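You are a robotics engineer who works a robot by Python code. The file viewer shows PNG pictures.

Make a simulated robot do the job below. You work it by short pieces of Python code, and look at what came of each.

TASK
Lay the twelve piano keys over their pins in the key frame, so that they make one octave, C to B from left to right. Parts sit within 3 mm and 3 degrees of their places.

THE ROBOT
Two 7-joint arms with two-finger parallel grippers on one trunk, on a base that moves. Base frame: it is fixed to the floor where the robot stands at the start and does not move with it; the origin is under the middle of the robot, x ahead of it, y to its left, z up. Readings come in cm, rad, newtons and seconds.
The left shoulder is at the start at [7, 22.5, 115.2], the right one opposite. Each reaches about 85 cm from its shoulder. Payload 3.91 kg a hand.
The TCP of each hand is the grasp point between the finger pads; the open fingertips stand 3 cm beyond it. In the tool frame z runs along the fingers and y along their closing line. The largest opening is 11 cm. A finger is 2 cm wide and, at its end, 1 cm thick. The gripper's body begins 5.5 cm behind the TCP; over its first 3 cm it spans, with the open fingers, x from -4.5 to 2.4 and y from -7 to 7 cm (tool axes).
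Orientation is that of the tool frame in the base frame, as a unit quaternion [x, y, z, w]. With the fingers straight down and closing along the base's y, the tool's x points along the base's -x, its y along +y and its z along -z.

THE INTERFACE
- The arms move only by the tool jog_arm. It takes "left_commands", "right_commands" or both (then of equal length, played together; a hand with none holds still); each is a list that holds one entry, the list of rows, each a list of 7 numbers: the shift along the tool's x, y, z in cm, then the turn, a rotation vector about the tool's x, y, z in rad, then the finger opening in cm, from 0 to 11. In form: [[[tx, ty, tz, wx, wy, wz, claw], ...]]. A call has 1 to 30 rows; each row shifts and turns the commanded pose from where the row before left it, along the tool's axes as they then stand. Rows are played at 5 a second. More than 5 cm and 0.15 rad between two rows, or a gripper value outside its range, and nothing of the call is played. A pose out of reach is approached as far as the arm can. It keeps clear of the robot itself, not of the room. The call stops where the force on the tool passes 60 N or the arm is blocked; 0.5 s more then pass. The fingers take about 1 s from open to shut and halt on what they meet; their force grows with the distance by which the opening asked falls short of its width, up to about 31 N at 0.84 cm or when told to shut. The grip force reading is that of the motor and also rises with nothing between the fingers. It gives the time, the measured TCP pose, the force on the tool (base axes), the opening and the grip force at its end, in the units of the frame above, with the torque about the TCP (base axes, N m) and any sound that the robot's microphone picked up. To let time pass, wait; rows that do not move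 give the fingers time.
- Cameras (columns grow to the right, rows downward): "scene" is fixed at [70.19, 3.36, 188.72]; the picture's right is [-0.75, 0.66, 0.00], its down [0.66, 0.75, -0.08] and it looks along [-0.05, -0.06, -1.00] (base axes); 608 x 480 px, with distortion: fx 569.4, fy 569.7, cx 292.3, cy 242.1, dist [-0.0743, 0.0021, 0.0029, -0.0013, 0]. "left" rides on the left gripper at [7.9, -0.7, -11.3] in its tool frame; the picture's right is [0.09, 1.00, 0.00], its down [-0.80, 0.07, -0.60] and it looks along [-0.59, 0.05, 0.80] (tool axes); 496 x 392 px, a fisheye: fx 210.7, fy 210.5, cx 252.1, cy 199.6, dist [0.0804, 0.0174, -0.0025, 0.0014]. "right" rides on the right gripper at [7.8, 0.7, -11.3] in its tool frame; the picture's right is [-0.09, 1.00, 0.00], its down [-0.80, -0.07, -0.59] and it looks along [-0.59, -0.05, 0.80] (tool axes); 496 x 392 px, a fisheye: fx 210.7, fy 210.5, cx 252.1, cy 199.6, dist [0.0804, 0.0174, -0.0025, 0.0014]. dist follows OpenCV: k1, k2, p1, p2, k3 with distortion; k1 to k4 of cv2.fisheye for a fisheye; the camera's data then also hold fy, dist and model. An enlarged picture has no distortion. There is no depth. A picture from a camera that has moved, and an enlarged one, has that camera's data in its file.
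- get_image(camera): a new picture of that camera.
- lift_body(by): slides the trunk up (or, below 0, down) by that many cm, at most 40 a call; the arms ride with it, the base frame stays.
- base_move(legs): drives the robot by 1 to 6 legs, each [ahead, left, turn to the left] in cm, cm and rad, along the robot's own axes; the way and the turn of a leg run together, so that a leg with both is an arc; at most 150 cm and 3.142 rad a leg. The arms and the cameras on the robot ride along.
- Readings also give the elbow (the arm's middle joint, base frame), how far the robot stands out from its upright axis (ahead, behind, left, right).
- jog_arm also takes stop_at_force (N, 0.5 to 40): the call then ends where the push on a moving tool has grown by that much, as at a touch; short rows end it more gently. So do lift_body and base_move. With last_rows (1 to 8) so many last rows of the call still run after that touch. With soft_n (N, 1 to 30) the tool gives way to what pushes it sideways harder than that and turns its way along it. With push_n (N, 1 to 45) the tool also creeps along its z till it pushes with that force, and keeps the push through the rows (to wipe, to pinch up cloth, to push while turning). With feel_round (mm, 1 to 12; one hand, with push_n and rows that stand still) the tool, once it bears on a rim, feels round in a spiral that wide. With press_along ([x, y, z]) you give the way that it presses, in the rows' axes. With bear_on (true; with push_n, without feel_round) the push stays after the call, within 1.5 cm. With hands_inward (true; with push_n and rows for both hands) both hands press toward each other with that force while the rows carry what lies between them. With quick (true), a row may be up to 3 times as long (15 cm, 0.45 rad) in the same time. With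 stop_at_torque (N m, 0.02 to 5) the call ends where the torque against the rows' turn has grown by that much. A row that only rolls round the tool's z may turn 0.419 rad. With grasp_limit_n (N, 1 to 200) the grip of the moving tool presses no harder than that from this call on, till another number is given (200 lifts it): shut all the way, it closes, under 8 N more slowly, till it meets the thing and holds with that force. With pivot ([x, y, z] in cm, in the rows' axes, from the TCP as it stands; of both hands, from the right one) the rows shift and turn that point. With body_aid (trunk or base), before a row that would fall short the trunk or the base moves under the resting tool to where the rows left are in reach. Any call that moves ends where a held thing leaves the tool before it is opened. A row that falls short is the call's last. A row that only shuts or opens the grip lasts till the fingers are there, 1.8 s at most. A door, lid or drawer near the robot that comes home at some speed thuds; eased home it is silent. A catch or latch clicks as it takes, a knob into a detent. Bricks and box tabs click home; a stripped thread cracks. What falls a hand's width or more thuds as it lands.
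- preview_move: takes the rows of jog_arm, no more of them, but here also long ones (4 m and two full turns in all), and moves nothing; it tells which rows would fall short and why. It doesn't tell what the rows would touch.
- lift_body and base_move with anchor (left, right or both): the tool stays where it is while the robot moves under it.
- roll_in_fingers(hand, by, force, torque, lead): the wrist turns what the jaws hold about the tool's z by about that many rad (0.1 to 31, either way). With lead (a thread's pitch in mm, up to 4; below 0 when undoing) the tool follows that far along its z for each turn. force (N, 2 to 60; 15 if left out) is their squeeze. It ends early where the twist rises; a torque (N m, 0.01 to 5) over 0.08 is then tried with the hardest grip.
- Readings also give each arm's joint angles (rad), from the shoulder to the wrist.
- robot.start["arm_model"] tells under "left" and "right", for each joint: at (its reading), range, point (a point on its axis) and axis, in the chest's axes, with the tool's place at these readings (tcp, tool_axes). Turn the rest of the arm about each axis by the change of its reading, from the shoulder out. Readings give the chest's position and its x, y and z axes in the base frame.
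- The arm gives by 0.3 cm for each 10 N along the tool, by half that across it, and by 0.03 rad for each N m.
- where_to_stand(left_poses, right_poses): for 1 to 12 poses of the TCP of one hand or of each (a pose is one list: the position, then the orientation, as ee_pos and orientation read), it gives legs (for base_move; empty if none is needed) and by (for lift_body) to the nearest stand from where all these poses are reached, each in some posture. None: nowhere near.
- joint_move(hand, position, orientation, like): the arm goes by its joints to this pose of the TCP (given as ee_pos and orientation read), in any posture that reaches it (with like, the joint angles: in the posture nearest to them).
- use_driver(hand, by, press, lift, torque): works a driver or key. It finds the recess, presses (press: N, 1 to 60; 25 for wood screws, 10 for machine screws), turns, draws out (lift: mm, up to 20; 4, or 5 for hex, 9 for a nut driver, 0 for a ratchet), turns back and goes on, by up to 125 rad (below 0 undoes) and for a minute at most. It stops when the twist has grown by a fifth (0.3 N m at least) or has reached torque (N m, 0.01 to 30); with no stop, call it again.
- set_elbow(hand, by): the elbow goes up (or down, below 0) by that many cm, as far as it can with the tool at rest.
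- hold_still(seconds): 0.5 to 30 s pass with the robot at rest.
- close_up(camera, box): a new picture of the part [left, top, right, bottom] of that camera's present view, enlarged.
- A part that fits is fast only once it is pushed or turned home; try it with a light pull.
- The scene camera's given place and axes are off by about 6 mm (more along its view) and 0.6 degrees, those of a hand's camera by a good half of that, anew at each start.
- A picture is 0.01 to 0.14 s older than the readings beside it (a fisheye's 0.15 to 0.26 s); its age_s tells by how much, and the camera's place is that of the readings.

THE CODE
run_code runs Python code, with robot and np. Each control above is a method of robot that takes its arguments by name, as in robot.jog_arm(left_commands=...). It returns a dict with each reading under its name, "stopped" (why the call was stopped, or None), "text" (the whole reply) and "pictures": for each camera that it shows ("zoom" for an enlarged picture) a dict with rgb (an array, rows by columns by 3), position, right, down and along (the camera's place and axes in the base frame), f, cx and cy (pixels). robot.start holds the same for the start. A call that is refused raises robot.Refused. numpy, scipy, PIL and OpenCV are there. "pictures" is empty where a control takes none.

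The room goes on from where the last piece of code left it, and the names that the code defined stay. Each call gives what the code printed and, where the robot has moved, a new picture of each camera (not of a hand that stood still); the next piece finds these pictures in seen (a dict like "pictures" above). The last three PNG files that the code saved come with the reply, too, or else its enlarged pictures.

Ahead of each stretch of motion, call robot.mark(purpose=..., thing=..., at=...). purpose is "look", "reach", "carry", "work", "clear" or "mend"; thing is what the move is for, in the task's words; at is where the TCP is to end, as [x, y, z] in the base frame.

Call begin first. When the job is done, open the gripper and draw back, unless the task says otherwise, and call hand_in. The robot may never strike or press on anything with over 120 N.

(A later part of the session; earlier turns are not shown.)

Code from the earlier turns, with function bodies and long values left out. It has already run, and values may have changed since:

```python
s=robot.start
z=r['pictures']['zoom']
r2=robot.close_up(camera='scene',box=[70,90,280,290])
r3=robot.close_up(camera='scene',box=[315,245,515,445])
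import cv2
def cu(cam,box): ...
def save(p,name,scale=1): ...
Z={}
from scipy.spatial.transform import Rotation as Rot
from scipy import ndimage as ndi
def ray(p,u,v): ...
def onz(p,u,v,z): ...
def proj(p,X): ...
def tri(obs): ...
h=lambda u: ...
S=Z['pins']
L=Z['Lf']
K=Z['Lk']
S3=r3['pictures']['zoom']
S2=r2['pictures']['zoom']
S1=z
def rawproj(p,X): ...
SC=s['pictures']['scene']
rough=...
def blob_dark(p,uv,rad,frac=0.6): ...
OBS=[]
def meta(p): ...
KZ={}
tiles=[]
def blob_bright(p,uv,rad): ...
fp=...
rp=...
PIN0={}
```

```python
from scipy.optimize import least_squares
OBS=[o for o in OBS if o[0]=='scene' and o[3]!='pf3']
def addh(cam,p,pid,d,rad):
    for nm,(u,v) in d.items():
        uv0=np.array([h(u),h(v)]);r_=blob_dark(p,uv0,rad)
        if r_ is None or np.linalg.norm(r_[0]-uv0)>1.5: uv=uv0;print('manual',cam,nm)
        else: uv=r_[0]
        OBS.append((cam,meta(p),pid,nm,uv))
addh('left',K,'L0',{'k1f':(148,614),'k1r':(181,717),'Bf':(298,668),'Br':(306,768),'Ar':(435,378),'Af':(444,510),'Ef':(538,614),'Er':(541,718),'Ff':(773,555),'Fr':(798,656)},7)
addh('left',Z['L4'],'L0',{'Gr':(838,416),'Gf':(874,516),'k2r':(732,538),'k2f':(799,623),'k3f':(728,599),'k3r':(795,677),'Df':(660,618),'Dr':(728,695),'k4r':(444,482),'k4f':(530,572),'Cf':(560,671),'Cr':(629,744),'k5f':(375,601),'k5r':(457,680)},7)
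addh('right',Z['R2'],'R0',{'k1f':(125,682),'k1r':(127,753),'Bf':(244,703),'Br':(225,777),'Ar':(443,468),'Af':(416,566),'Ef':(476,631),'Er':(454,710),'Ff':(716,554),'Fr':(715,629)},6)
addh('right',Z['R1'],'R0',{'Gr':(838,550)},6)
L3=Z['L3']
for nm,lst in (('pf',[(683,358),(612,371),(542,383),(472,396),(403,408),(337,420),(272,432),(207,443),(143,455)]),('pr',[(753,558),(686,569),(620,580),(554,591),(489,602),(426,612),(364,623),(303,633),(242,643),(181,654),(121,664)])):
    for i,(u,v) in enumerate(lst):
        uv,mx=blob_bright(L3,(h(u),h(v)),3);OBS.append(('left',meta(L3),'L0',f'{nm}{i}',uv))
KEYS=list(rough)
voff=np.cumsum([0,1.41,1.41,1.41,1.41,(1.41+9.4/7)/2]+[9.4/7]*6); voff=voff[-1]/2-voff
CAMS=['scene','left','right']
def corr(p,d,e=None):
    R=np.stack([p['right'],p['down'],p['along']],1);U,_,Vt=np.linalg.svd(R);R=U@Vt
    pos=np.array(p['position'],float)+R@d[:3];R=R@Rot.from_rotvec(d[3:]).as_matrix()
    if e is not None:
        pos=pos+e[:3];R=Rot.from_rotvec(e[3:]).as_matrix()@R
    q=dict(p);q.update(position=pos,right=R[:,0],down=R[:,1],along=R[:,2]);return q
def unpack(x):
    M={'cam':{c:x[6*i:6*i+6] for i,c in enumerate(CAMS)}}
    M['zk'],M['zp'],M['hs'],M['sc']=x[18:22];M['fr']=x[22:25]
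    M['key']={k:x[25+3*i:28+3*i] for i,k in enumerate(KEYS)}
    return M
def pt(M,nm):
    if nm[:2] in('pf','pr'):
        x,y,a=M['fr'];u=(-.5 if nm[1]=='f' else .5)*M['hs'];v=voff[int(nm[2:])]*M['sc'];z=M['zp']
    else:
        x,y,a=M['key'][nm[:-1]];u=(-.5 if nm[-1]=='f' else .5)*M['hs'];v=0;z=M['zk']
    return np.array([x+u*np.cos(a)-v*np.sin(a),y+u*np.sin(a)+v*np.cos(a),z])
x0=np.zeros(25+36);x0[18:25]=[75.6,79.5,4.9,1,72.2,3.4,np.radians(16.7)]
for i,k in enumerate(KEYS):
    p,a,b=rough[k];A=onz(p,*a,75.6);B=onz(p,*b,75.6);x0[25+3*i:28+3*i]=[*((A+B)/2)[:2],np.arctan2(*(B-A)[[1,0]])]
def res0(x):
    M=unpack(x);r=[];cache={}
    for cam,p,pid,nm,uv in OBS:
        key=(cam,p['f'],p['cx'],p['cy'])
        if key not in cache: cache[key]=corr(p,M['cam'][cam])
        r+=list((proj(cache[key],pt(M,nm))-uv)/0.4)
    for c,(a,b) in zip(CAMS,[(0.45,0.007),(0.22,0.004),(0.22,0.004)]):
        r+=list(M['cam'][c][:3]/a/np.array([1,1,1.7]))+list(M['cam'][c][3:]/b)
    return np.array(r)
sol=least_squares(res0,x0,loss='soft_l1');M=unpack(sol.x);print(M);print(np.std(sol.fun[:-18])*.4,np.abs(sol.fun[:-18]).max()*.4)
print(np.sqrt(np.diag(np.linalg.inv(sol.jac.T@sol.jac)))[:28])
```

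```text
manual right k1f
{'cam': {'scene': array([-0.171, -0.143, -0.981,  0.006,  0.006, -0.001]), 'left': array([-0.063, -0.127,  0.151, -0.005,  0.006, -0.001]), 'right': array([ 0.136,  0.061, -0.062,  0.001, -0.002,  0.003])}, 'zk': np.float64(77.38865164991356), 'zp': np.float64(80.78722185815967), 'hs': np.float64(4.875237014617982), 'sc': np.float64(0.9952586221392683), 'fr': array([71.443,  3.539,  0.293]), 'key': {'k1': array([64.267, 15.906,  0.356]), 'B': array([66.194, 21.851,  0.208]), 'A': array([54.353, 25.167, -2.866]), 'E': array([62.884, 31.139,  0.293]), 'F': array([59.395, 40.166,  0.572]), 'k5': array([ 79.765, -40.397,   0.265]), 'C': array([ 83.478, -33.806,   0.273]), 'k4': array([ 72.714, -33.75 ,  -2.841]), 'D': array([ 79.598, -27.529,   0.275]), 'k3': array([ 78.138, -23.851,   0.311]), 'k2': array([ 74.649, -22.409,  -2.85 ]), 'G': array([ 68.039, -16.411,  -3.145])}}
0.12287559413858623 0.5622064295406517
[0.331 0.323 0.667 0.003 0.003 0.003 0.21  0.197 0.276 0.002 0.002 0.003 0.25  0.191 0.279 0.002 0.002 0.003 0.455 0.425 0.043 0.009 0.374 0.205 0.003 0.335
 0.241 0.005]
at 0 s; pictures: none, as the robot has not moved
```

```python
Z['R3']=cu('right',[375,145,420,215]); save(np.clip(Z['R3']['rgb'].astype(float)**0.7*255**0.3,0,255),'a.png',2)
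Z['R4']=cu('right',[425,115,475,165]); save(np.clip(Z['R4']['rgb'].astype(float)**0.7*255**0.3,0,255),'b.png',2)
Z['S5']=cu('scene',[300,0,401,80]); save(np.clip(Z['S5']['rgb'].astype(float)**0.7*255**0.3,0,255),'c.png',2)
```

```text
at 0 s; pictures: a.png, b.png, c.png
```

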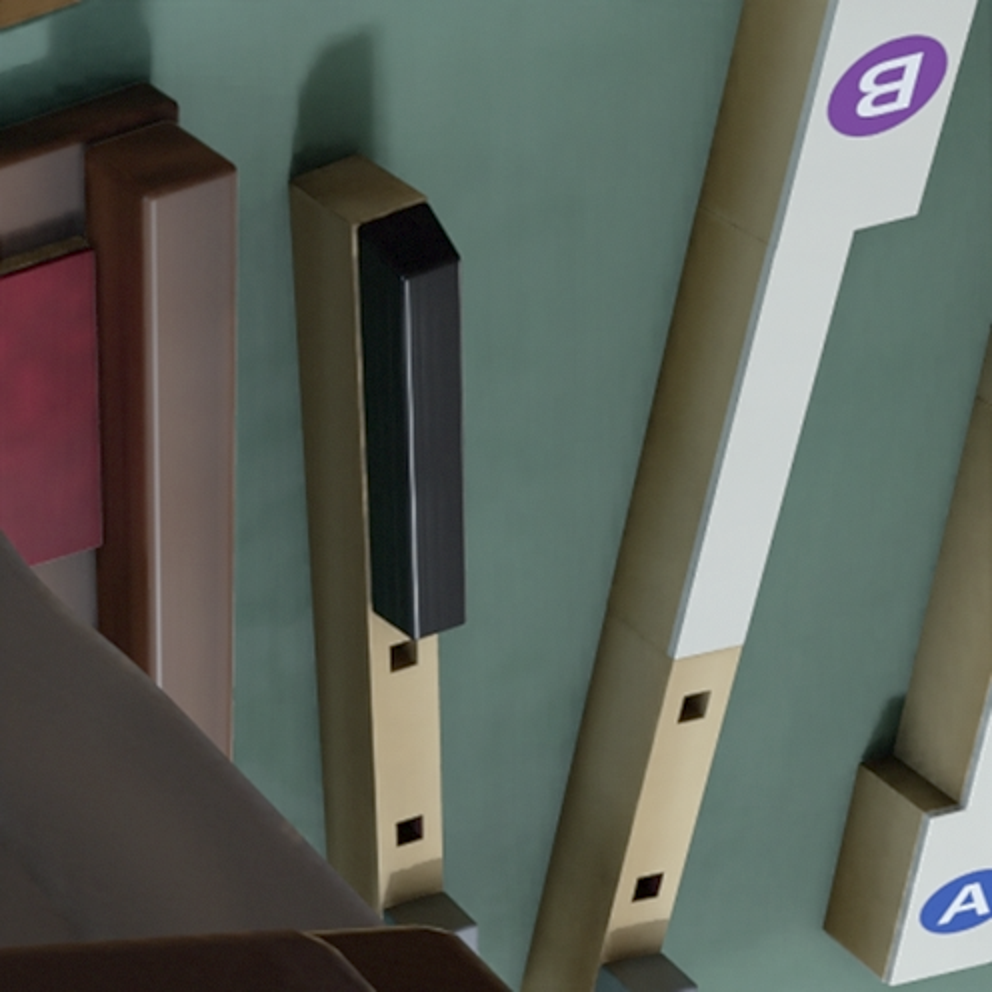

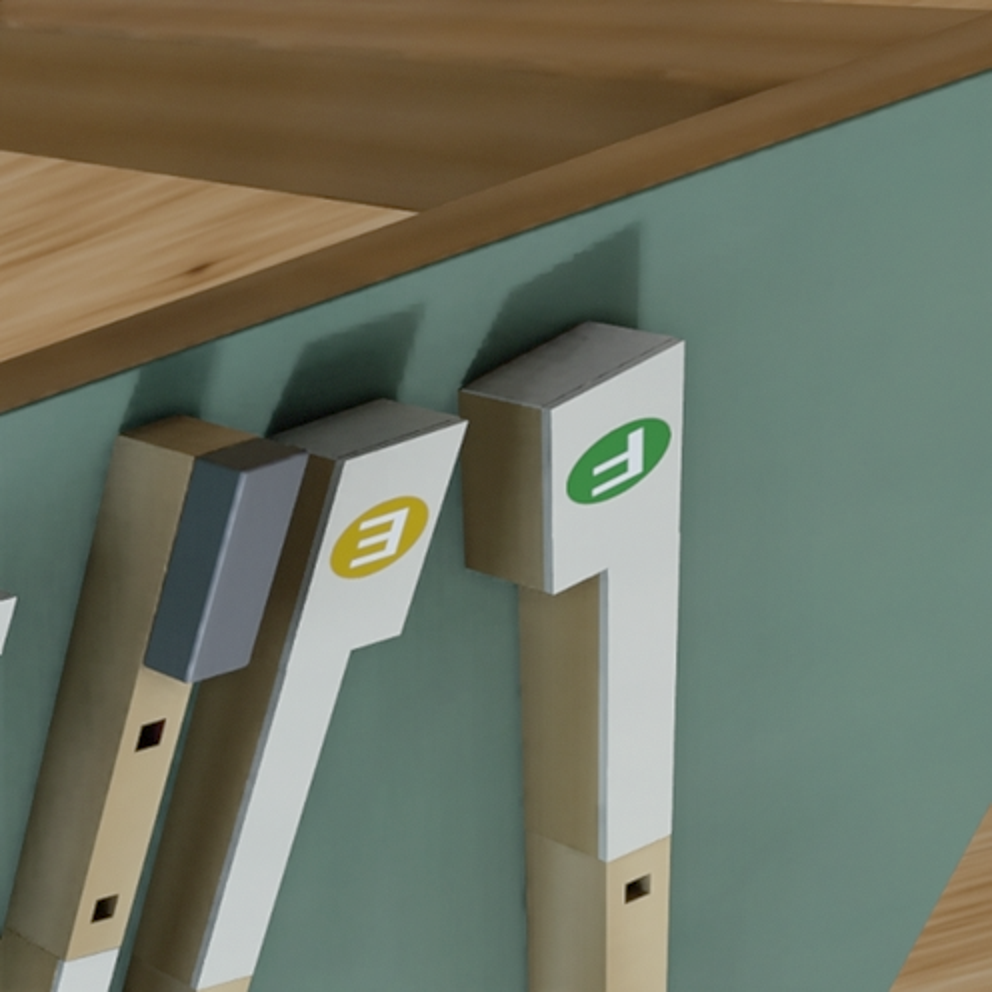

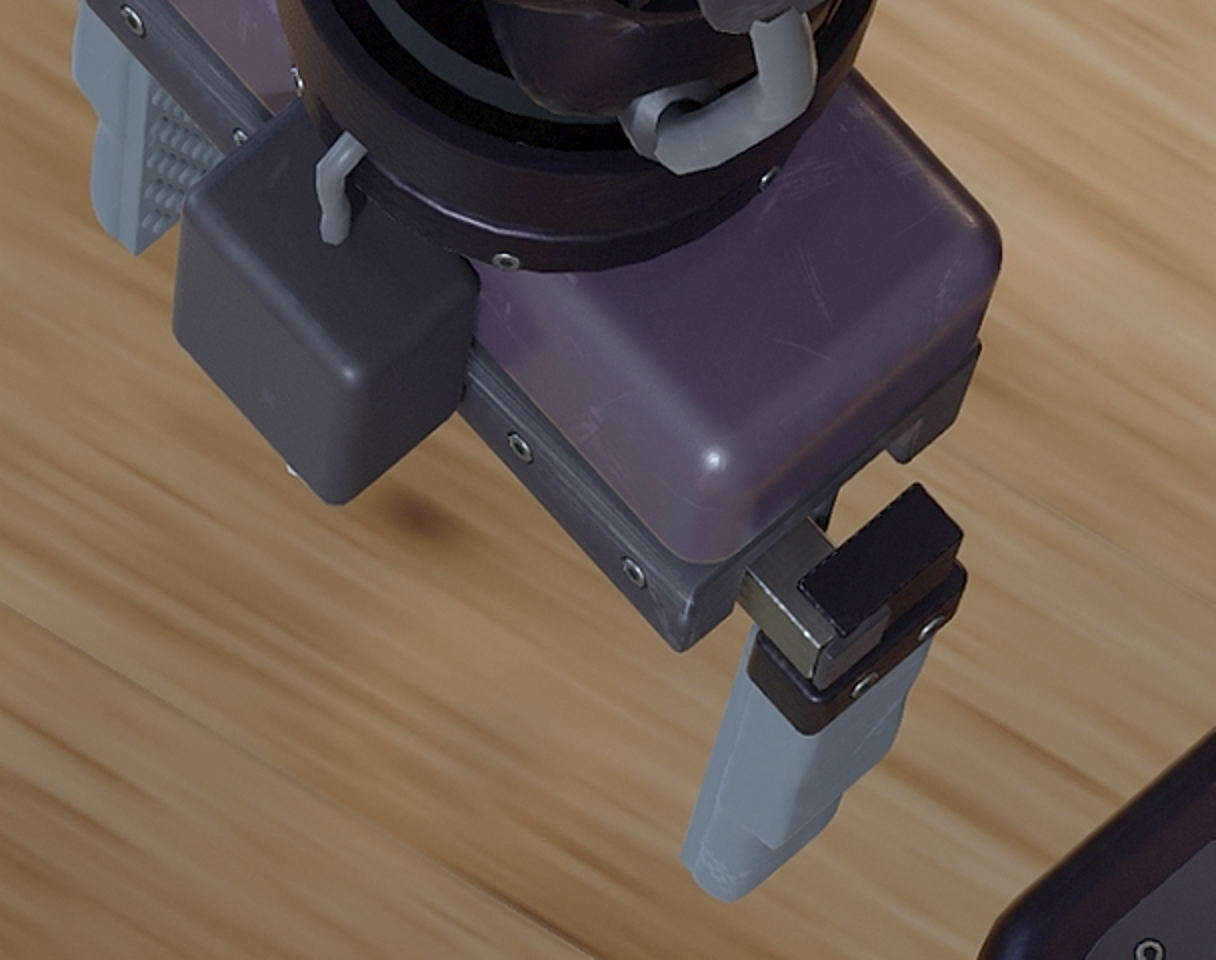

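```python
def C_(p,c): return corr(p,M['cam'][c])
def loc(X,f,z0):
    x,y,a=f;d=np.asarray(X)[:2]-[x,y]
    return np.array([d[0]*np.cos(a)+d[1]*np.sin(a),-d[0]*np.sin(a)+d[1]*np.cos(a),X[2]-z0])
def vert(p,u,v,X):
    o,d=ray(p,u,v);t=(X[:2]-o[:2])@d[:2]/(d[:2]@d[:2]);return o+t*d
R3=C_(Z['R3'],'right');R4=C_(Z['R4'],'right');k1=C_(Z['k1'],'scene');L2=C_(Z['L2'],'left');Lf=C_(L,'left');Sp=C_(S,'scene');L3c=C_(L3,'left');S1c=C_(S1,'scene')
zk=M['zk']
X=onz(R3,h(353),h(225),zk);print('k1 front top',loc(X,M['key']['k1'],zk),'bottom',loc(vert(R3,h(291),h(184),X),M['key']['k1'],zk))
X=onz(R4,h(552),h(410),zk);print('F front top',loc(X,M['key']['F'],zk),'bottom',loc(vert(R4,h(461),h(391),X),M['key']['F'],zk))
for nm,uv in dict(Ffl=(684,341),Fhead=(553,594),Fin=(607,569),Fw1=(606,862),Fw2=(671,835)).items(): print(nm,loc(onz(R4,h(uv[0]),h(uv[1]),zk),M['key']['F'],zk))
def T(nm,f,*o):
    X,e=tri([(p,h(u),h(v)) for p,u,v in o]);print(nm,loc(X,f,zk),e)
f=M['key']['k1']
T('black top rear L',f,(R3,465,623),(k1,558,422))
T('black top rear R',f,(R3,417,639),(k1,530,407),(L2,378,495))
T('black top front L',f,(R3,459,260),(k1,718,119),(L2,296,127))
T('black top front R',f,(R3,405,279),(k1,688,105),(L2,255,136))
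T('weight front R',f,(k1,368,708),(L2,469,793))
T('weight front L',f,(k1,405,727),(L2,512,783))
T('weight rear R',f,(k1,273,888),(L2,516,938))
f=M['fr']
T('cheek front inner',f,(R3,148,197),(Lf,626,186))
T('cheek rear outer',f,(k1,44,941),(L3c,957,752))
T('cheek rear inner',f,(S1c,2*295,2*449),(L3c,894,758))
T('rear felt corner B',f,(Sp,153,399),(L3c,51,577))
T('rear felt back corner B',f,(S1c,2*126,2*320),(L3c,178,799))
T('front felt',f,(S1c,2*294+.5,2*58+.5),(Lf,187,333))
T('front felt',f,(S1c,2*251+.5,2*126+.5),(Lf,284,508))
X=pt(M,'pf0');print('pin base',loc(vert(L3c,h(693),h(288),X),f,zk),loc(X,f,zk))
X=pt(M,'pr0');print('pin base',loc(vert(L3c,h(763),h(478),X),f,zk))
Z['FL1']=cu('left',[140,145,200,205]);Z['FL2']=cu('left',[305,155,365,215]);Z['FR1']=cu('right',[145,150,205,210]);Z['FR2']=cu('right',[305,140,365,200])
g=lambda p,e=0.5:np.clip(p['rgb'].astype(float)**e*255**(1-e),0,255).astype(np.uint8)
save(np.hstack([g(Z['FL1']),g(Z['FL2'])]),'a.png',1.5);save(np.hstack([g(Z['FR1']),g(Z['FR2'])]),'b.png',1.5)
```

```text
k1 front top [-12.805  -0.557   0.   ] bottom [-12.793  -0.574  -1.86 ]
F front top [-17.93   -1.573   0.   ] bottom [-17.911  -1.595  -1.905]
Ffl [-17.936   0.617   0.   ]
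Fhead [-12.982  -1.589   0.   ]
Fin [-12.939  -0.627   0.   ]
Fw1 [-3.819 -0.605  0.   ]
Fw2 [-3.754  0.652  0.   ]
black top rear L [-3.854  0.434  1.166] [0.041, 0.041]
black top rear R [-3.846 -0.354  1.13 ] [0.015, 0.019, 0.021]
black top front L [-12.197   0.446   1.242] [0.026, 0.058, 0.075]
black top front R [-12.195  -0.391   1.209] [0.02, 0.029, 0.028]
weight front R [ 4.468 -0.502  1.281] [0.002, 0.002]
weight front L [4.475 0.562 1.216] [0.054, 0.054]
weight rear R [ 9.365 -0.539  1.162] [0.031, 0.031]
cheek front inner [-18.894   8.52    1.363] [0.025, 0.025]
cheek rear outer [10.047  9.908  1.47 ] [0.011, 0.011]
cheek rear inner [9.931 8.581 1.535] [0.113, 0.113]
rear felt corner B [ 1.645 -8.233  0.907] [0.004, 0.004]
rear felt back corner B [ 8.505 -8.414  0.631] [0.016, 0.016]
front felt [-17.184  -8.167  -0.132] [0.008, 0.008]
front felt [-10.481  -8.23   -0.217] [0.044, 0.044]
pin base [-2.49   7.401  0.822] [-2.438  7.501  3.399]
pin base [2.411 7.439 0.616]
at 0 s; pictures: a.png, b.png
```

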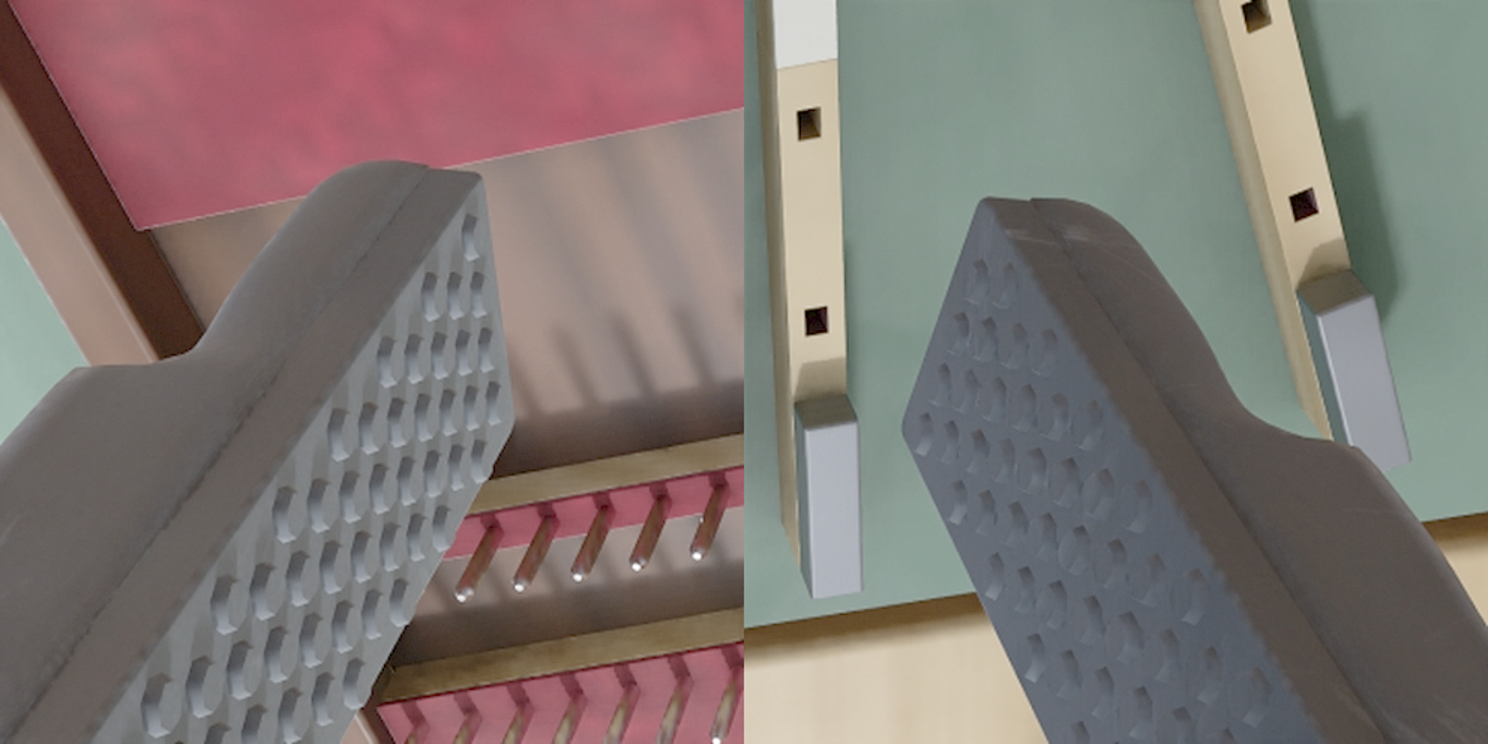

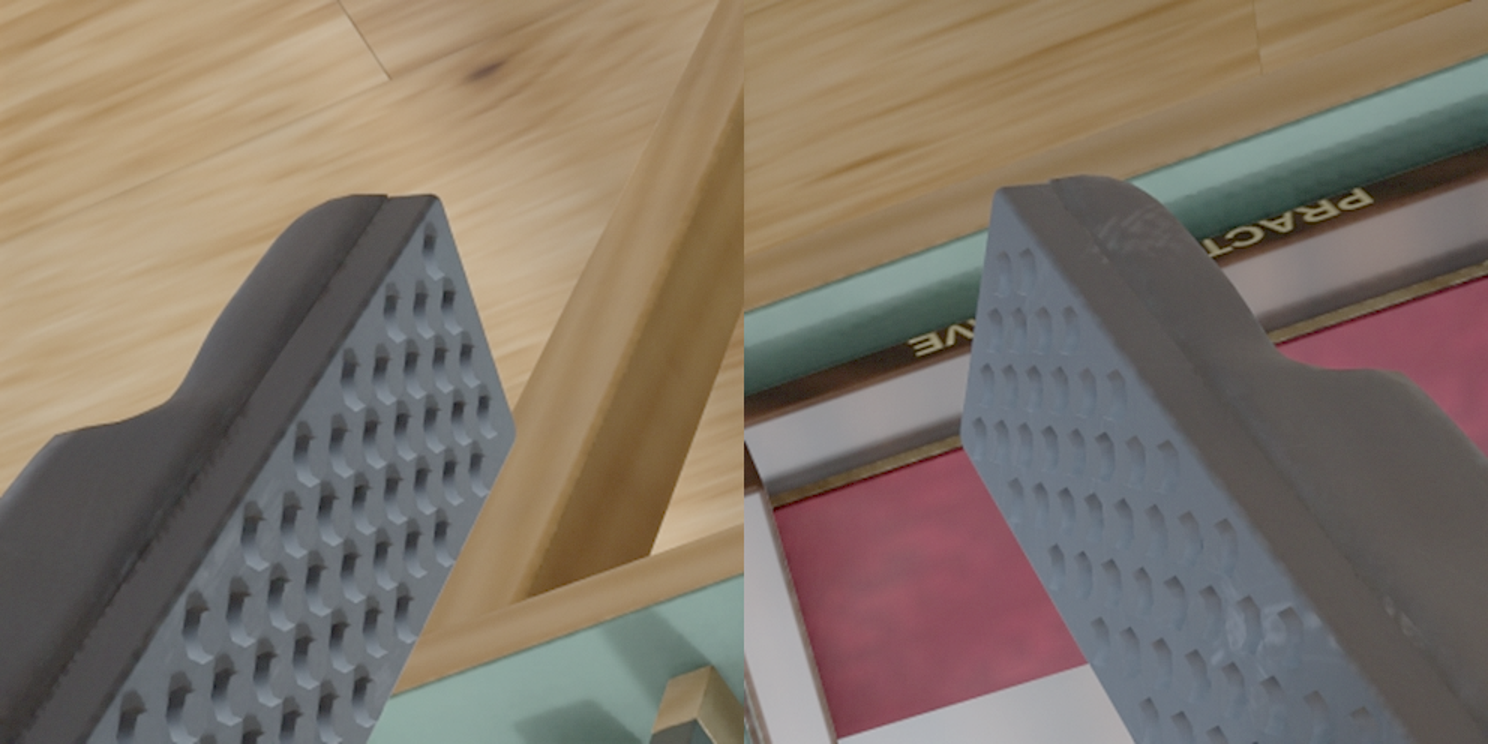

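```python
h15=lambda u:(u+0.5)/1.5-0.5
FING=[('left','FL1',(483,173),(1,-5.5)),('left','FL1',(515,421),(-1,-5.5)),('left','FL2',(982-744,197),(1,5.5)),('left','FL2',(901-744,431),(-1,5.5)),
('right','FR1',(438,194),(1,-5.5)),('right','FR1',(517,436),(-1,-5.5)),('right','FR2',(998-744,187),(1,5.5)),('right','FR2',(960-744,437),(-1,5.5))]
def pose(r,hand): return np.array(r[hand+'_ee_pos'],float),Rot.from_quat(r[hand+'_orientation'])
for c,nm,(u,v),(x,y) in FING:
    p,R=pose(s,c);out=[]
    for q in (Z[nm],C_(Z[nm],c)):
        o,d=ray(q,h15(u),h15(v));o=R.inv().apply(o-p);d=R.inv().apply(d);out.append(o+d*(3-o[2])/d[2])
    print(c,x,y,*out)
def Rdown(yaw): return Rot.from_euler('z',yaw)*Rot.from_quat([0,1,0,0])
def P7(X,yaw): return [*map(float,X),*map(float,Rdown(yaw).as_quat())]
a=M['fr'][2]
def slot(i,u=0):
    x,y,a=M['fr'];v=voff[i]*M['sc'];return np.array([x+u*np.cos(a)-v*np.sin(a),y+u*np.sin(a)+v*np.cos(a)])
lp=[P7([*M['key'][k][:2],79.5],M['key'][k][2]) for k in ['k1','B','A','E','F']]+[P7([*slot(i),83],a) for i in(4,11)]
rp_=[P7([*M['key'][k][:2],79.5],M['key'][k][2]) for k in ['k2','k3','k4','k5','C','D','G']]+[P7([*slot(i),83],a) for i in(0,8)]
print(robot.where_to_stand(left_poses=lp,right_poses=rp_)['text'])
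for k in KEYS: print(k,loc([*M['key'][k][:2],0],M['fr'],0),np.degrees(M['key'][k][2]-a))
print('robot',loc([0,0,0],M['fr'],0))
Sc=C_(cu('scene',[0,0,608,480]),'scene');save(Sc,'a.png',2)
save(g(s['pictures']['right'],0.8),'b.png',2)
```

```text
left 1 -5.5 [ 1.04  -5.676  3.   ] [ 1.046 -5.583  3.   ]
left -1 -5.5 [-0.925 -5.694  3.   ] [-0.899 -5.595  3.   ]
left 1 5.5 [0.939 5.785 3.   ] [0.975 5.752 3.   ]
left -1 5.5 [-1.054  5.769  3.   ] [-1.005  5.749  3.   ]
right 1 -5.5 [ 1.261 -5.651  3.   ] [ 1.242 -5.569  3.   ]
right -1 -5.5 [-0.705 -5.66   3.   ] [-0.733 -5.586  3.   ]
right 1 5.5 [1.245 5.644 3.   ] [1.18  5.787 3.   ]
right -1 5.5 [-0.697  5.622  3.   ] [-0.772  5.757  3.   ]
legs: [[37.5, 0.0, 0.0]]
by: 10.0
k1 [-3.302 13.911  0.   ] 3.6546055316708252
B [ 0.258 19.048  0.   ] -4.8410581802957475
A [-10.122  25.639   0.   ] -180.99714055383112
E [-0.23  28.896  0.   ] -0.004122371825068081
F [-0.967 38.545  0.   ] 15.998203263980502
k5 [ -4.709 -44.469   0.   ] -1.5968940929971969
C [  0.748 -39.23    0.   ] -1.146700343555349
k4 [ -9.542 -36.07    0.   ] -179.57275666658168
D [ -1.156 -32.1     0.   ] -1.0352880016927193
k3 [ -1.493 -28.157   0.   ] 1.0499688888263763
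k2 [ -4.417 -25.77    0.   ] -180.04674956586055
G [ -9.015 -18.12    0.   ] -196.9412044692019
robot [-69.425  17.226   0.   ]
at 0 s; pictures: scene, a.png, b.png
```

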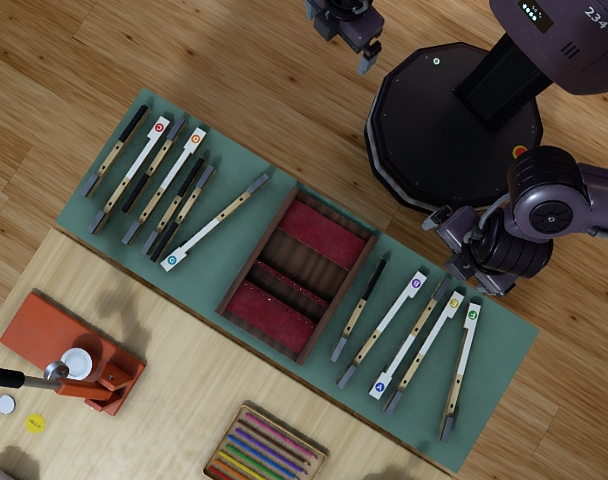

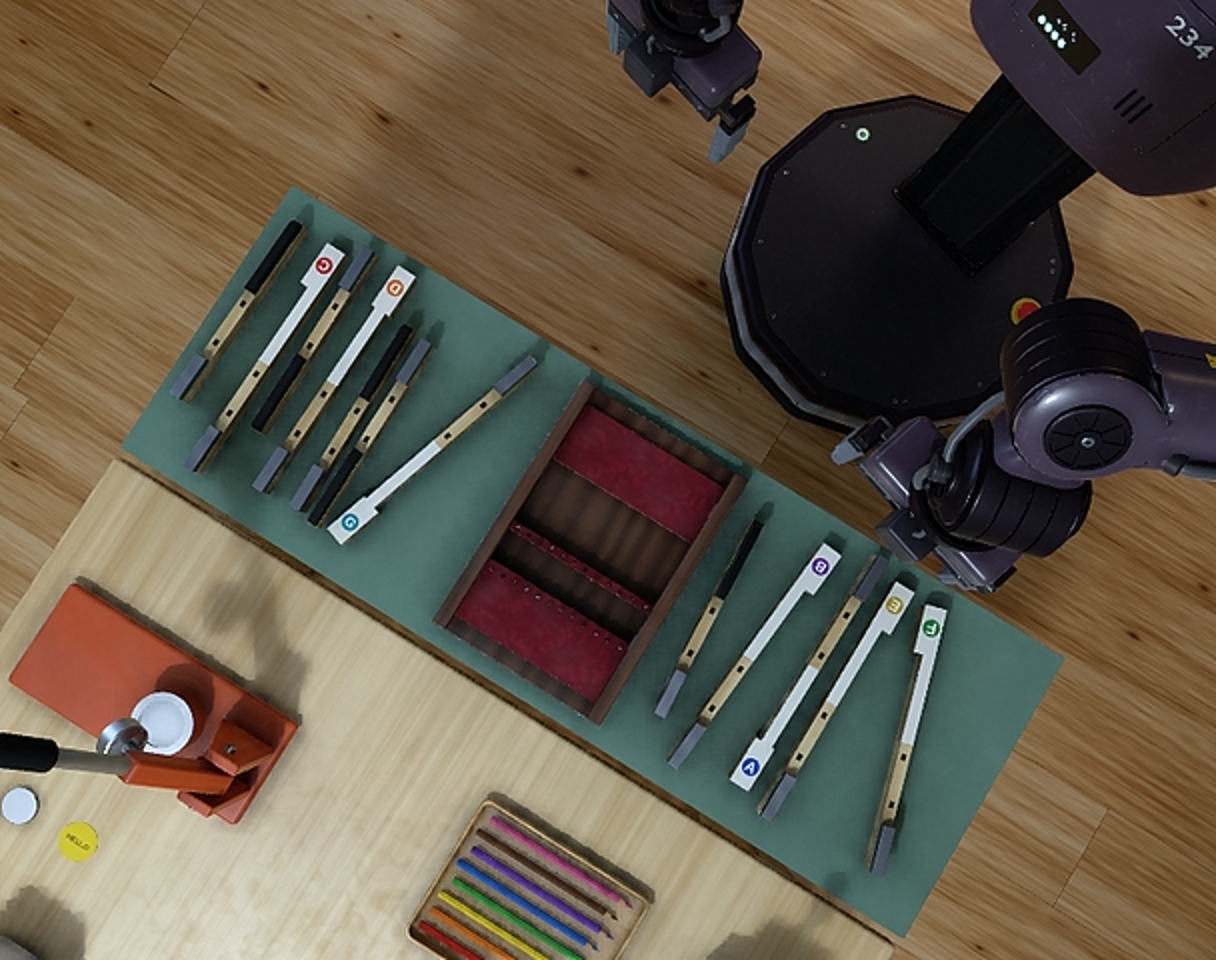

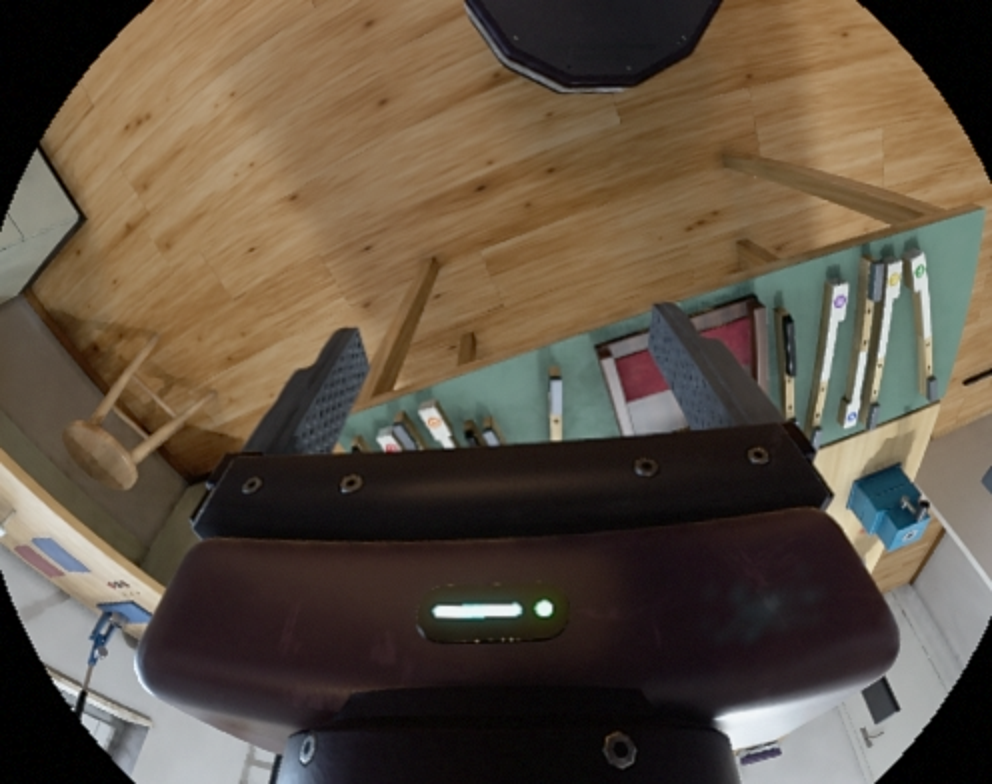

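```python
AM=s['arm_model']
def rotm(a,t):
    Kx=np.array([[0,-a[2],a[1]],[a[2],0,-a[0]],[-a[1],a[0],0]]);return np.eye(3)+np.sin(t)*Kx+(1-np.cos(t))*Kx@Kx
def fk(hand,q,jac=False):
    m=AM[hand];R=np.eye(3);t=np.zeros(3);ax=[];ps=[]
    for i in range(7):
        a_=np.array(m['axis'][i]);a_/=np.linalg.norm(a_);p=np.array(m['point'][i])
        ax.append(R@a_);ps.append(R@p+t)
        Ri=rotm(a_,q[i]-m['at'][i]);t=t+R@(p-Ri@p);R=R@Ri
    X=R@np.array(m['tcp'])+t;Rt=R@np.array(m['tool_axes']).T
    if jac: return X,Rt,np.array([np.r_[np.cross(a_,X-p),a_] for a_,p in zip(ax,ps)]).T,ps
    return X,Rt
def ik(hand,X,R,q0,w=0.3):
    lo,hi=np.array(AM[hand]['range']).T
    def f(q):
        x,r=fk(hand,q);return np.r_[x-X,20*Rot.from_matrix(r@R.T).as_rotvec(),w*((2*q-lo-hi)/(hi-lo))**4]
    so=least_squares(f,np.clip(q0,lo+1e-3,hi-1e-3),bounds=(lo,hi),max_nfev=60)
    return so.x,np.linalg.norm(so.fun[:6]),min((so.x-lo).min(),(hi-so.x).min())
for D in (42,48):
  for H in (105,115,125):
    print('D',D,'H',H)
    for hand,lst in (('left',[(0,38.5,16),(0,2,0),(0,-7.5,0),(-10,25.6,180),(0,-7.5,180)]),('right',[(-10,-44.5,0),(0,-39,0),(0,7.5,0),(-4,-36,180),(-9,-18,163),(0,7.5,180)])):
        for u,v,yw in lst:
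            q0=np.array(AM[hand]['at']);
            if yw>90:q0[6]-=np.pi
            q,e,mg=ik(hand,np.array([D+u,v+1,80-H]),Rdown(np.radians(yw)).as_matrix(),q0)
            print('  ',hand,(u,v,yw),np.round(q,2),round(e,2),round(mg,2),np.round(fk(hand,q,True)[3][3]+[0,0,H]))
```

```text
D 42 H 105
   left (0, 38.5, 16) [ 2.2   1.26 -2.28  1.85 -1.43  0.14  2.38] 0.01 0.04 [ 16.  51. 110.]
   left (0, 2, 0) [ 1.72  0.34 -1.7   1.78 -1.47  0.13  3.  ] 0.2 0.0 [ 35.  31. 109.]
   left (0, -7.5, 0) [ 1.7   0.03 -1.69  1.49 -1.47  0.17  3.  ] 0.92 0.0 [ 36.  21. 109.]
   left (-10, 25.6, 180) [ 2.24  1.22 -2.25  2.4  -1.39  0.12 -0.46] 0.01 0.08 [ 17.  50. 111.]
   left (0, -7.5, 180) [ 2.01 -0.04 -2.02  1.62 -1.09  0.42  0.09] 0.0 0.36 [ 34.  20. 117.]
   right (-10, -44.5, 0) [ 2.44  1.45 -2.57  1.96 -1.47  0.05  2.04] 5.32 0.0 [ 11. -52. 108.]
   right (0, -39, 0) [ 2.2   1.24 -2.28  1.88 -1.41  0.15  2.15] 0.01 0.06 [ 16. -50. 111.]
   right (0, 7.5, 0) [ 1.7  -0.04 -1.69  1.43 -1.47  0.17  3.  ] 0.88 0.0 [ 36. -19. 109.]
   right (-4, -36, 180) [ 2.23  1.31 -2.27  2.08 -1.45  0.11 -0.86] 0.01 0.02 [ 15. -51. 110.]
   right (-9, -18, 163) [ 2.14  0.81 -2.13  2.37 -1.21  0.18  0.2 ] 0.01 0.14 [ 26. -43. 116.]
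   right (0, 7.5, 180) [ 2.   -0.1  -2.01  1.56 -1.09  0.44  0.09] 0.0 0.3 [ 34. -18. 117.]
D 42 H 115
   left (0, 38.5, 16) [ 1.65  1.27 -1.95  1.76 -1.27 -0.03  2.33] 0.01 0.2 [ 17.  51. 115.]
   left (0, 2, 0) [ 1.62  0.29 -1.92  1.71 -1.23  0.    2.99] 0.01 0.01 [ 36.  29. 116.]
   left (0, -7.5, 0) [ 1.51  0.01 -1.79  1.43 -1.34 -0.02  3.  ] 0.02 0.0 [ 37.  21. 113.]
   left (-10, 25.6, 180) [ 1.65  1.23 -2.02  2.26 -1.26 -0.21 -0.57] 0.01 0.2 [ 18.  50. 115.]
   left (0, -7.5, 180) [ 1.7  -0.06 -2.02  1.49 -1.12  0.17 -0.02] 0.0 0.34 [ 36.  19. 118.]
   right (-10, -44.5, 0) [-0.21  1.89 -0.35  2.05 -0.93  0.04  2.04] 0.0 0.46 [ 10. -51. 123.]
   right (0, -39, 0) [ 1.66  1.25 -1.98  1.79 -1.26 -0.04  2.09] 0.0 0.21 [ 18. -50. 115.]
   right (0, 7.5, 0) [ 1.51 -0.06 -1.79  1.37 -1.34 -0.01  3.  ] 0.02 0.0 [ 36. -19. 113.]
   right (-4, -36, 180) [ 1.64  1.32 -1.96  1.98 -1.27 -0.1  -0.93] 0.0 0.19 [ 16. -51. 115.]
   right (-9, -18, 163) [ 1.72  0.81 -2.09  2.23 -1.18 -0.16  0.09] 0.0 0.28 [ 28. -43. 117.]
   right (0, 7.5, 180) [ 1.69 -0.11 -2.01  1.43 -1.14  0.18 -0.02] 0.0 0.29 [ 36. -17. 118.]
D 42 H 125
   left (0, 38.5, 16) [ 1.15  1.18 -1.65  1.57 -1.1  -0.16  2.21] 0.0 0.37 [ 19.  50. 119.]
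   left (0, 2, 0) [ 1.28  0.28 -1.82  1.49 -1.22 -0.25  2.77] 0.01 0.23 [ 35.  29. 116.]
   left (0, -7.5, 0) [ 1.23 -0.02 -1.77  1.21 -1.28 -0.25  2.8 ] 0.01 0.19 [ 35.  20. 115.]
   left (-10, 25.6, 180) [ 1.1   1.16 -1.74  2.03 -1.1  -0.42 -0.78] 0.0 0.37 [ 19.  49. 119.]
   left (0, -7.5, 180) [ 1.36 -0.06 -1.96  1.25 -1.15 -0.08 -0.23] 0.0 0.31 [ 36.  19. 118.]
   right (-10, -44.5, 0) [ 0.65  1.49 -1.26  1.82 -0.99 -0.2   1.83] 0.0 0.48 [ 10. -52. 122.]
   right (0, -39, 0) [ 1.18  1.16 -1.69  1.59 -1.09 -0.16  1.98] 0.0 0.37 [ 19. -49. 120.]
   right (0, 7.5, 0) [ 1.21 -0.09 -1.75  1.13 -1.29 -0.26  2.78] 0.01 0.18 [ 34. -18. 114.]
   right (-4, -36, 180) [ 1.13  1.22 -1.69  1.78 -1.08 -0.25 -1.06] 0.0 0.38 [ 18. -50. 120.]
   right (-9, -18, 163) [ 1.28  0.81 -1.93  2.   -1.12 -0.41 -0.14] 0.0 0.35 [ 28. -43. 118.]
   right (0, 7.5, 180) [ 1.34 -0.13 -1.94  1.18 -1.17 -0.08 -0.24] 0.01 0.28 [ 35. -17. 118.]
D 48 H 105
   left (0, 38.5, 16) [ 2.1   1.06 -2.26  1.61 -1.34  0.24  2.34] 0.01 0.12 [ 21.  48. 112.]
   left (0, 2, 0) [ 1.92  0.23 -1.99  1.59 -1.23  0.34  2.92] 0.01 0.09 [ 35.  27. 114.]
   left (0, -7.5, 0) [ 1.87 -0.06 -1.94  1.32 -1.27  0.38  2.96] 0.01 0.05 [ 35.  19. 113.]
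   left (-10, 25.6, 180) [ 2.18  1.07 -2.24  2.18 -1.32  0.17 -0.53] 0.0 0.15 [ 20.  48. 113.]
   left (0, -7.5, 180) [ 1.96 -0.1  -2.07  1.36 -1.12  0.49 -0.1 ] 0.0 0.31 [ 34.  18. 116.]
   right (-10, -44.5, 0) [ 2.5   1.4  -2.57  1.88 -1.47  0.11  1.98] 0.76 0.0 [ 12. -52. 109.]
   right (0, -39, 0) [ 2.1   1.04 -2.26  1.64 -1.33  0.24  2.11] 0.01 0.13 [ 21. -48. 112.]
   right (0, 7.5, 0) [ 1.86 -0.13 -1.94  1.25 -1.28  0.4   2.95] 0.01 0.05 [ 35. -17. 113.]
   right (-4, -36, 180) [ 2.16  1.12 -2.27  1.86 -1.35  0.19 -0.9 ] 0.01 0.12 [ 19. -49. 112.]
   right (-9, -18, 163) [ 2.11  0.74 -2.15  2.15 -1.19  0.22  0.06] 0.0 0.27 [ 27. -41. 116.]
   right (0, 7.5, 180) [ 1.95 -0.16 -2.06  1.3  -1.13  0.51 -0.1 ] 0.01 0.25 [ 34. -16. 115.]
D 48 H 115
   left (0, 38.5, 16) [ 1.67  1.08 -2.    1.52 -1.23  0.06  2.29] 0.0 0.23 [ 22.  48. 116.]
   left (0, 2, 0) [ 1.62  0.22 -1.94  1.47 -1.22  0.09  2.82] 0.01 0.18 [ 36.  27. 116.]
   left (0, -7.5, 0) [ 1.57 -0.07 -1.9   1.19 -1.27  0.13  2.85] 0.01 0.15 [ 36.  18. 115.]
   left (-10, 25.6, 180) [ 1.71  1.08 -2.05  2.06 -1.22 -0.11 -0.63] 0.0 0.24 [ 22.  48. 116.]
   left (0, -7.5, 180) [ 1.67 -0.11 -2.04  1.23 -1.15  0.25 -0.21] 0.01 0.3 [ 36.  18. 117.]
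   right (-10, -44.5, 0) [ 1.5   1.46 -1.79  1.81 -1.3  -0.07  1.92] 0.01 0.17 [ 12. -52. 114.]
   right (0, -39, 0) [ 1.68  1.06 -2.02  1.54 -1.22  0.06  2.05] 0.0 0.24 [ 23. -48. 116.]
   right (0, 7.5, 0) [ 1.56 -0.14 -1.89  1.11 -1.28  0.13  2.84] 0.01 0.16 [ 36. -16. 114.]
   right (-4, -36, 180) [ 1.69  1.13 -2.02  1.76 -1.23 -0.01 -0.96] 0.0 0.24 [ 21. -49. 116.]
   right (-9, -18, 163) [ 1.73  0.74 -2.08  2.03 -1.16 -0.06 -0.03] 0.0 0.3 [ 30. -41. 118.]
   right (0, 7.5, 180) [ 1.65 -0.17 -2.03  1.15 -1.17  0.26 -0.21] 0.01 0.23 [ 36. -16. 117.]
D 48 H 125
   left (0, 38.5, 16) [ 1.25  1.   -1.73  1.32 -1.11 -0.06  2.17] 0.0 0.35 [ 23.  47. 119.]
   left (0, 2, 0) [ 1.3   0.19 -1.81  1.23 -1.21 -0.15  2.61] 0.0 0.26 [ 35.  26. 117.]
   left (0, -7.5, 0) [ 1.23 -0.12 -1.73  0.9  -1.27 -0.18  2.59] 0.01 0.2 [ 34.  17. 115.]
   left (-10, 25.6, 180) [ 1.24  1.03 -1.81  1.85 -1.1  -0.3  -0.8 ] 0.0 0.36 [ 23.  47. 119.]
   left (0, -7.5, 180) [ 1.33 -0.14 -1.92  0.95 -1.18 -0.01 -0.45] 0.01 0.26 [ 35.  16. 117.]
   right (-10, -44.5, 0) [ 1.02  1.33 -1.56  1.64 -1.06 -0.15  1.83] 0.0 0.4 [ 14. -51. 120.]
   right (0, -39, 0) [ 1.27  0.98 -1.77  1.35 -1.1  -0.06  1.93] 0.0 0.36 [ 24. -46. 119.]
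   right (0, 7.5, 0) [ 1.21 -0.19 -1.69  0.79 -1.29 -0.22  2.54] 0.01 0.18 [ 34. -15. 115.]
   right (-4, -36, 180) [ 1.26  1.06 -1.77  1.56 -1.09 -0.15 -1.09] 0.0 0.37 [ 22. -48. 120.]
   right (-9, -18, 163) [ 1.33  0.73 -1.92  1.81 -1.11 -0.28 -0.23] 0.0 0.36 [ 29. -41. 119.]
   right (0, 7.5, 180) [ 1.3  -0.21 -1.9   0.85 -1.2  -0.02 -0.48] 0.01 0.19 [ 34. -14. 117.]
at 0 s; pictures: none, as the robot has not moved
```

```python
def rounded(pts,rad):
    pts=[np.array(p,float) for p in pts];out=[pts[0]]
    for i in range(1,len(pts)-1):
        a_,b,c=pts[i-1],pts[i],pts[i+1];la=np.linalg.norm(b-a_);lc=np.linalg.norm(c-b)
        ra,rc=rad[i-1] if isinstance(rad,list) else (rad,rad)
        ra=min(ra,la*(1 if i==1 else .5));rc=min(rc,lc*(1 if i==len(pts)-2 else .5))
        A=b+(a_-b)/la*ra;Cc=b+(c-b)/lc*rc
        for t in np.linspace(0,1,25): out.append((1-t)**2*A+2*t*(1-t)*b+t*t*Cc)
    out.append(pts[-1]);out=np.array(out)
    d=np.r_[0,np.cumsum(np.linalg.norm(np.diff(out,axis=0),axis=1))]+np.arange(len(out))*1e-9
    ss=np.linspace(0,d[-1],600)
    return np.stack([np.interp(ss,d,out[:,j]) for j in range(3)],1),ss
def ramp(x,e=0.2):
    x=np.clip(x,0,1);return np.where(x<e,x*x/(2*e),np.where(x>1-e,1-e-(1-x)**2/(2*e),x-e/2))/(1-e)
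def mkrows(p0,R0,via,R1,gap,turn=None,rad=4,win=(0,0),vmax=4.0,wmax=0.14,gap0=None,gapwin=(0,0),acc=1.3):
    """via: points after p0. turn: yaw in rad about base z (sign chooses the way round). win: path lengths at start/end without turning."""
    P,ss=rounded([p0]+list(via),rad);Lp=ss[-1]
    dR=R1*R0.inv();yaw=np.arctan2(dR.as_matrix()[1,0],dR.as_matrix()[0,0])
    if turn is not None: yaw+=2*np.pi*np.round((turn-yaw)/(2*np.pi))
    rest=(dR*Rot.from_euler('z',-yaw)).as_rotvec()
    fr=ramp((ss-win[0])/max(Lp-win[0]-win[1],1e-6),0.08)
    ang=abs(yaw)+np.linalg.norm(rest)
    c=np.r_[0,np.cumsum(np.maximum(np.diff(ss)/vmax,np.diff(fr)*ang/wmax))]
    na=max(vmax/acc,1.0);tot=c[-1]
    n=int(np.ceil(tot+na)) if tot>na else int(np.ceil(2*np.sqrt(tot*na)));n=max(n,1)
    ct=ramp(np.arange(1,n+1)/n,min(0.5,na/n))*tot
    rows=[];p=np.array(p0,float);R=R0
    for cc in ct:
        pp=np.array([np.interp(cc,c,P[:,j]) for j in range(3)]);f_=np.interp(cc,c,fr);sv=np.interp(cc,c,ss)
        Rn=Rot.from_rotvec(rest*f_)*Rot.from_euler('z',yaw*f_)*R0
        gp=gap if gap0 is None else gap0+(gap-gap0)*float(np.clip((sv-gapwin[0])/max(Lp-gapwin[0]-gapwin[1],1e-6),0,1))
        rows.append([*map(float,R.inv().apply(pp-p)),*map(float,(R.inv()*Rn).as_rotvec()),float(gp)]);p,R=pp,Rn
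    return rows
def longrows(p,R,seq):
    rows=[];y0=0
    for X,yw in seq:
        n=max(1,int(np.ceil(abs(yw-y0)/60)));X=np.array(X,float);ps=p.copy()
        for i in range(1,n+1):
            pp=ps+(X-ps)*i/n;Rn=Rdown(np.radians(y0+(yw-y0)*i/n))
            rows.append([*map(float,R.inv().apply(pp-p)),*map(float,(R.inv()*Rn).as_rotvec()),3.0]);p,R=pp,Rn
        y0=yw
    return rows
D=47;dz=-9
V=lambda u,v,z:(D+u,v-0.5,z+dz)
print(robot.preview_move(left_commands=[longrows(*pose(s,'left'),[(V(-10,25.6,79),0),(V(-10,25.6,87),0),(V(0,-4.8,87),180),(V(0,-4.8,82),180),(V(0,38.5,79),196),(V(0,-7.5,82),180),(V(-8,14,80),184)])])['text'])
print(robot.preview_move(right_commands=[longrows(*pose(s,'right'),[(V(-9,-18,79),-17),(V(-9,-18,87),-17),(V(0,-2,87),-180),(V(0,-2,82),-180),(V(0,-39,79),-180),(V(0,2,82),-180),(V(-10,-44.5,80),-180)])])['text'])
print(robot.preview_move(right_commands=[longrows(*pose(s,'right'),[(V(-9,-18,79),-17),(V(-9,-18,87),-17),(V(0,-2,87),180),(V(0,-2,82),180),(V(0,-39,79),180),(V(0,2,82),180),(V(-10,-44.5,80),180)])])['text'])
print(robot.preview_move(left_commands=[longrows(*pose(s,'left'),[(V(-10,25.6,79),0),(V(-10,25.6,87),0),(V(0,-4.8,87),-180),(V(0,-4.8,82),-180),(V(0,38.5,79),-164),(V(0,-7.5,82),-180),(V(-8,14,80),-176)])])['text'])
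```

```text
left hand would fall short: row 3, 4, 5, 6, 7, 8, 9 (row 3: joint 5, 7 at its end (1 is at the shoulder); short by 6.2 cm and 0.611 rad; another posture of the arm reaches the last pose; with body_aid the robot looks for a place from which the rows are in reach)
right hand would fall short: row 3, 4, 5, 6, 7, 8, 9 (row 3: joint 5, 7 at its end (1 is at the shoulder); short by 5.8 cm and 0.908 rad; another posture of the arm reaches the last pose; with body_aid the robot looks for a place from which the rows are in reach)
every row is in reach
every row is in reach
at 0 s; pictures: scene
```

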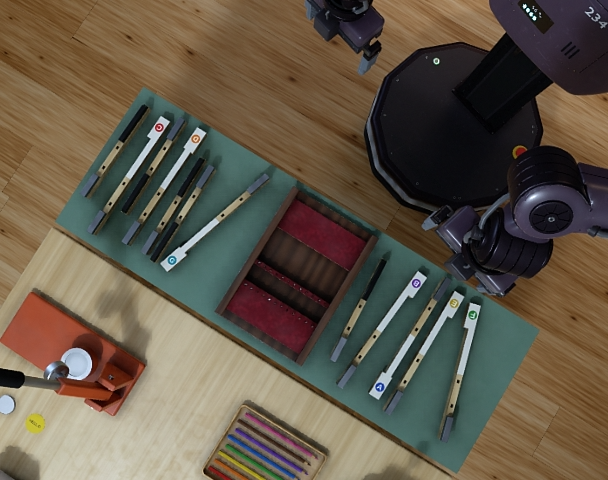

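```python
M0=M;x_sol0=sol.x.copy()
def W(u,v,z=None,f=None):
    x,y,a=M['fr'] if f is None else f
    o=[x+u*np.cos(a)-v*np.sin(a),y+u*np.sin(a)+v*np.cos(a)]
    return np.array(o if z is None else o+[z])
tgt=W(-47,0.5);th=M['fr'][2]+0.003
leg=Rot.from_euler('z',-th/2+0.003).apply([*tgt,0])[:2]/np.sinc(th/2/np.pi)
print(tgt,leg,th)
robot.mark(purpose='reach',thing='piano keys',at=[float(v) for v in W(-47+48.7,16.1,118.4)])
r=robot.base_move(legs=[[float(leg[0]),float(leg[1]),float(th)]]);print(r['text'])
r=robot.lift_body(by=9);print(r['text']);last=r
```

```text
[26.297 -9.544] [ 24.734 -13.288] 0.2957060074171596
t: 2.8
left_ee_pos: [68.32, 19.88, 109.34]
left_orientation: [-0.147, 0.989, 0.001, -0.001]
left_wrist_force: [-0.2, 0.0, 0.3]
left_torque: [-0.03, 0.01, -0.02]
left_finger_gap: 11.0
left_finger_force: 0.1
left_joint angles: [2.423, 0.485, -2.101, 1.648, -1.463, 0.721, 2.569]
left_elbow: [40.75, 31.66, 134.96]
right_ee_pos: [69.86, -17.72, 106.95]
right_orientation: [-0.147, 0.989, 0.0, 0.0]
right_wrist_force: [0.4, -0.7, 0.2]
right_torque: [-0.02, 0.02, 0.02]
right_finger_gap: 11.0
right_finger_force: 0.1
right_joint angles: [2.574, 0.812, -2.112, 2.107, -1.463, 0.674, 2.716]
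right_elbow: [57.54, -44.79, 132.8]
trunk travel left (down, up): [-64.7, 29.3]
robot x, y, heading: [26.2, -9.37, 0.291]
stands out: [53.9, 26.5, 42.7, 50.7]
chest position: [26.74, -9.32, 115.22]
chest axes: [[0.9568, 0.2907, -0.0037], [-0.2907, 0.9568, 0.0004], [0.0037, 0.0007, 1.0]]
t: 4.5
left_ee_pos: [68.44, 19.97, 118.25]
left_orientation: [-0.147, 0.989, 0.001, -0.002]
left_wrist_force: [-0.2, -0.8, 0.4]
left_torque: [0.04, 0.01, 0.02]
left_finger_gap: 11.0
left_finger_force: 0.1
left_joint angles: [2.421, 0.485, -2.1, 1.648, -1.464, 0.719, 2.569]
left_elbow: [40.95, 31.28, 143.97]
right_ee_pos: [69.97, -17.73, 115.96]
right_orientation: [-0.146, 0.989, 0.001, -0.001]
right_wrist_force: [0.7, -0.3, 0.7]
right_torque: [0.01, 0.02, 0.01]
right_finger_gap: 11.0
right_finger_force: 0.1
right_joint angles: [2.574, 0.812, -2.114, 2.105, -1.461, 0.674, 2.716]
right_elbow: [57.74, -44.92, 142.13]
trunk travel left (down, up): [-73.7, 20.3]
robot x, y, heading: [26.2, -9.37, 0.291]
stands out: [54.0, 26.5, 42.7, 50.7]
chest position: [26.74, -9.16, 124.07]
chest axes: [[0.9568, 0.2907, -0.0041], [-0.2907, 0.9568, 0.0004], [0.004, 0.0008, 1.0]]
at 4 s; pictures: scene, right, left
```

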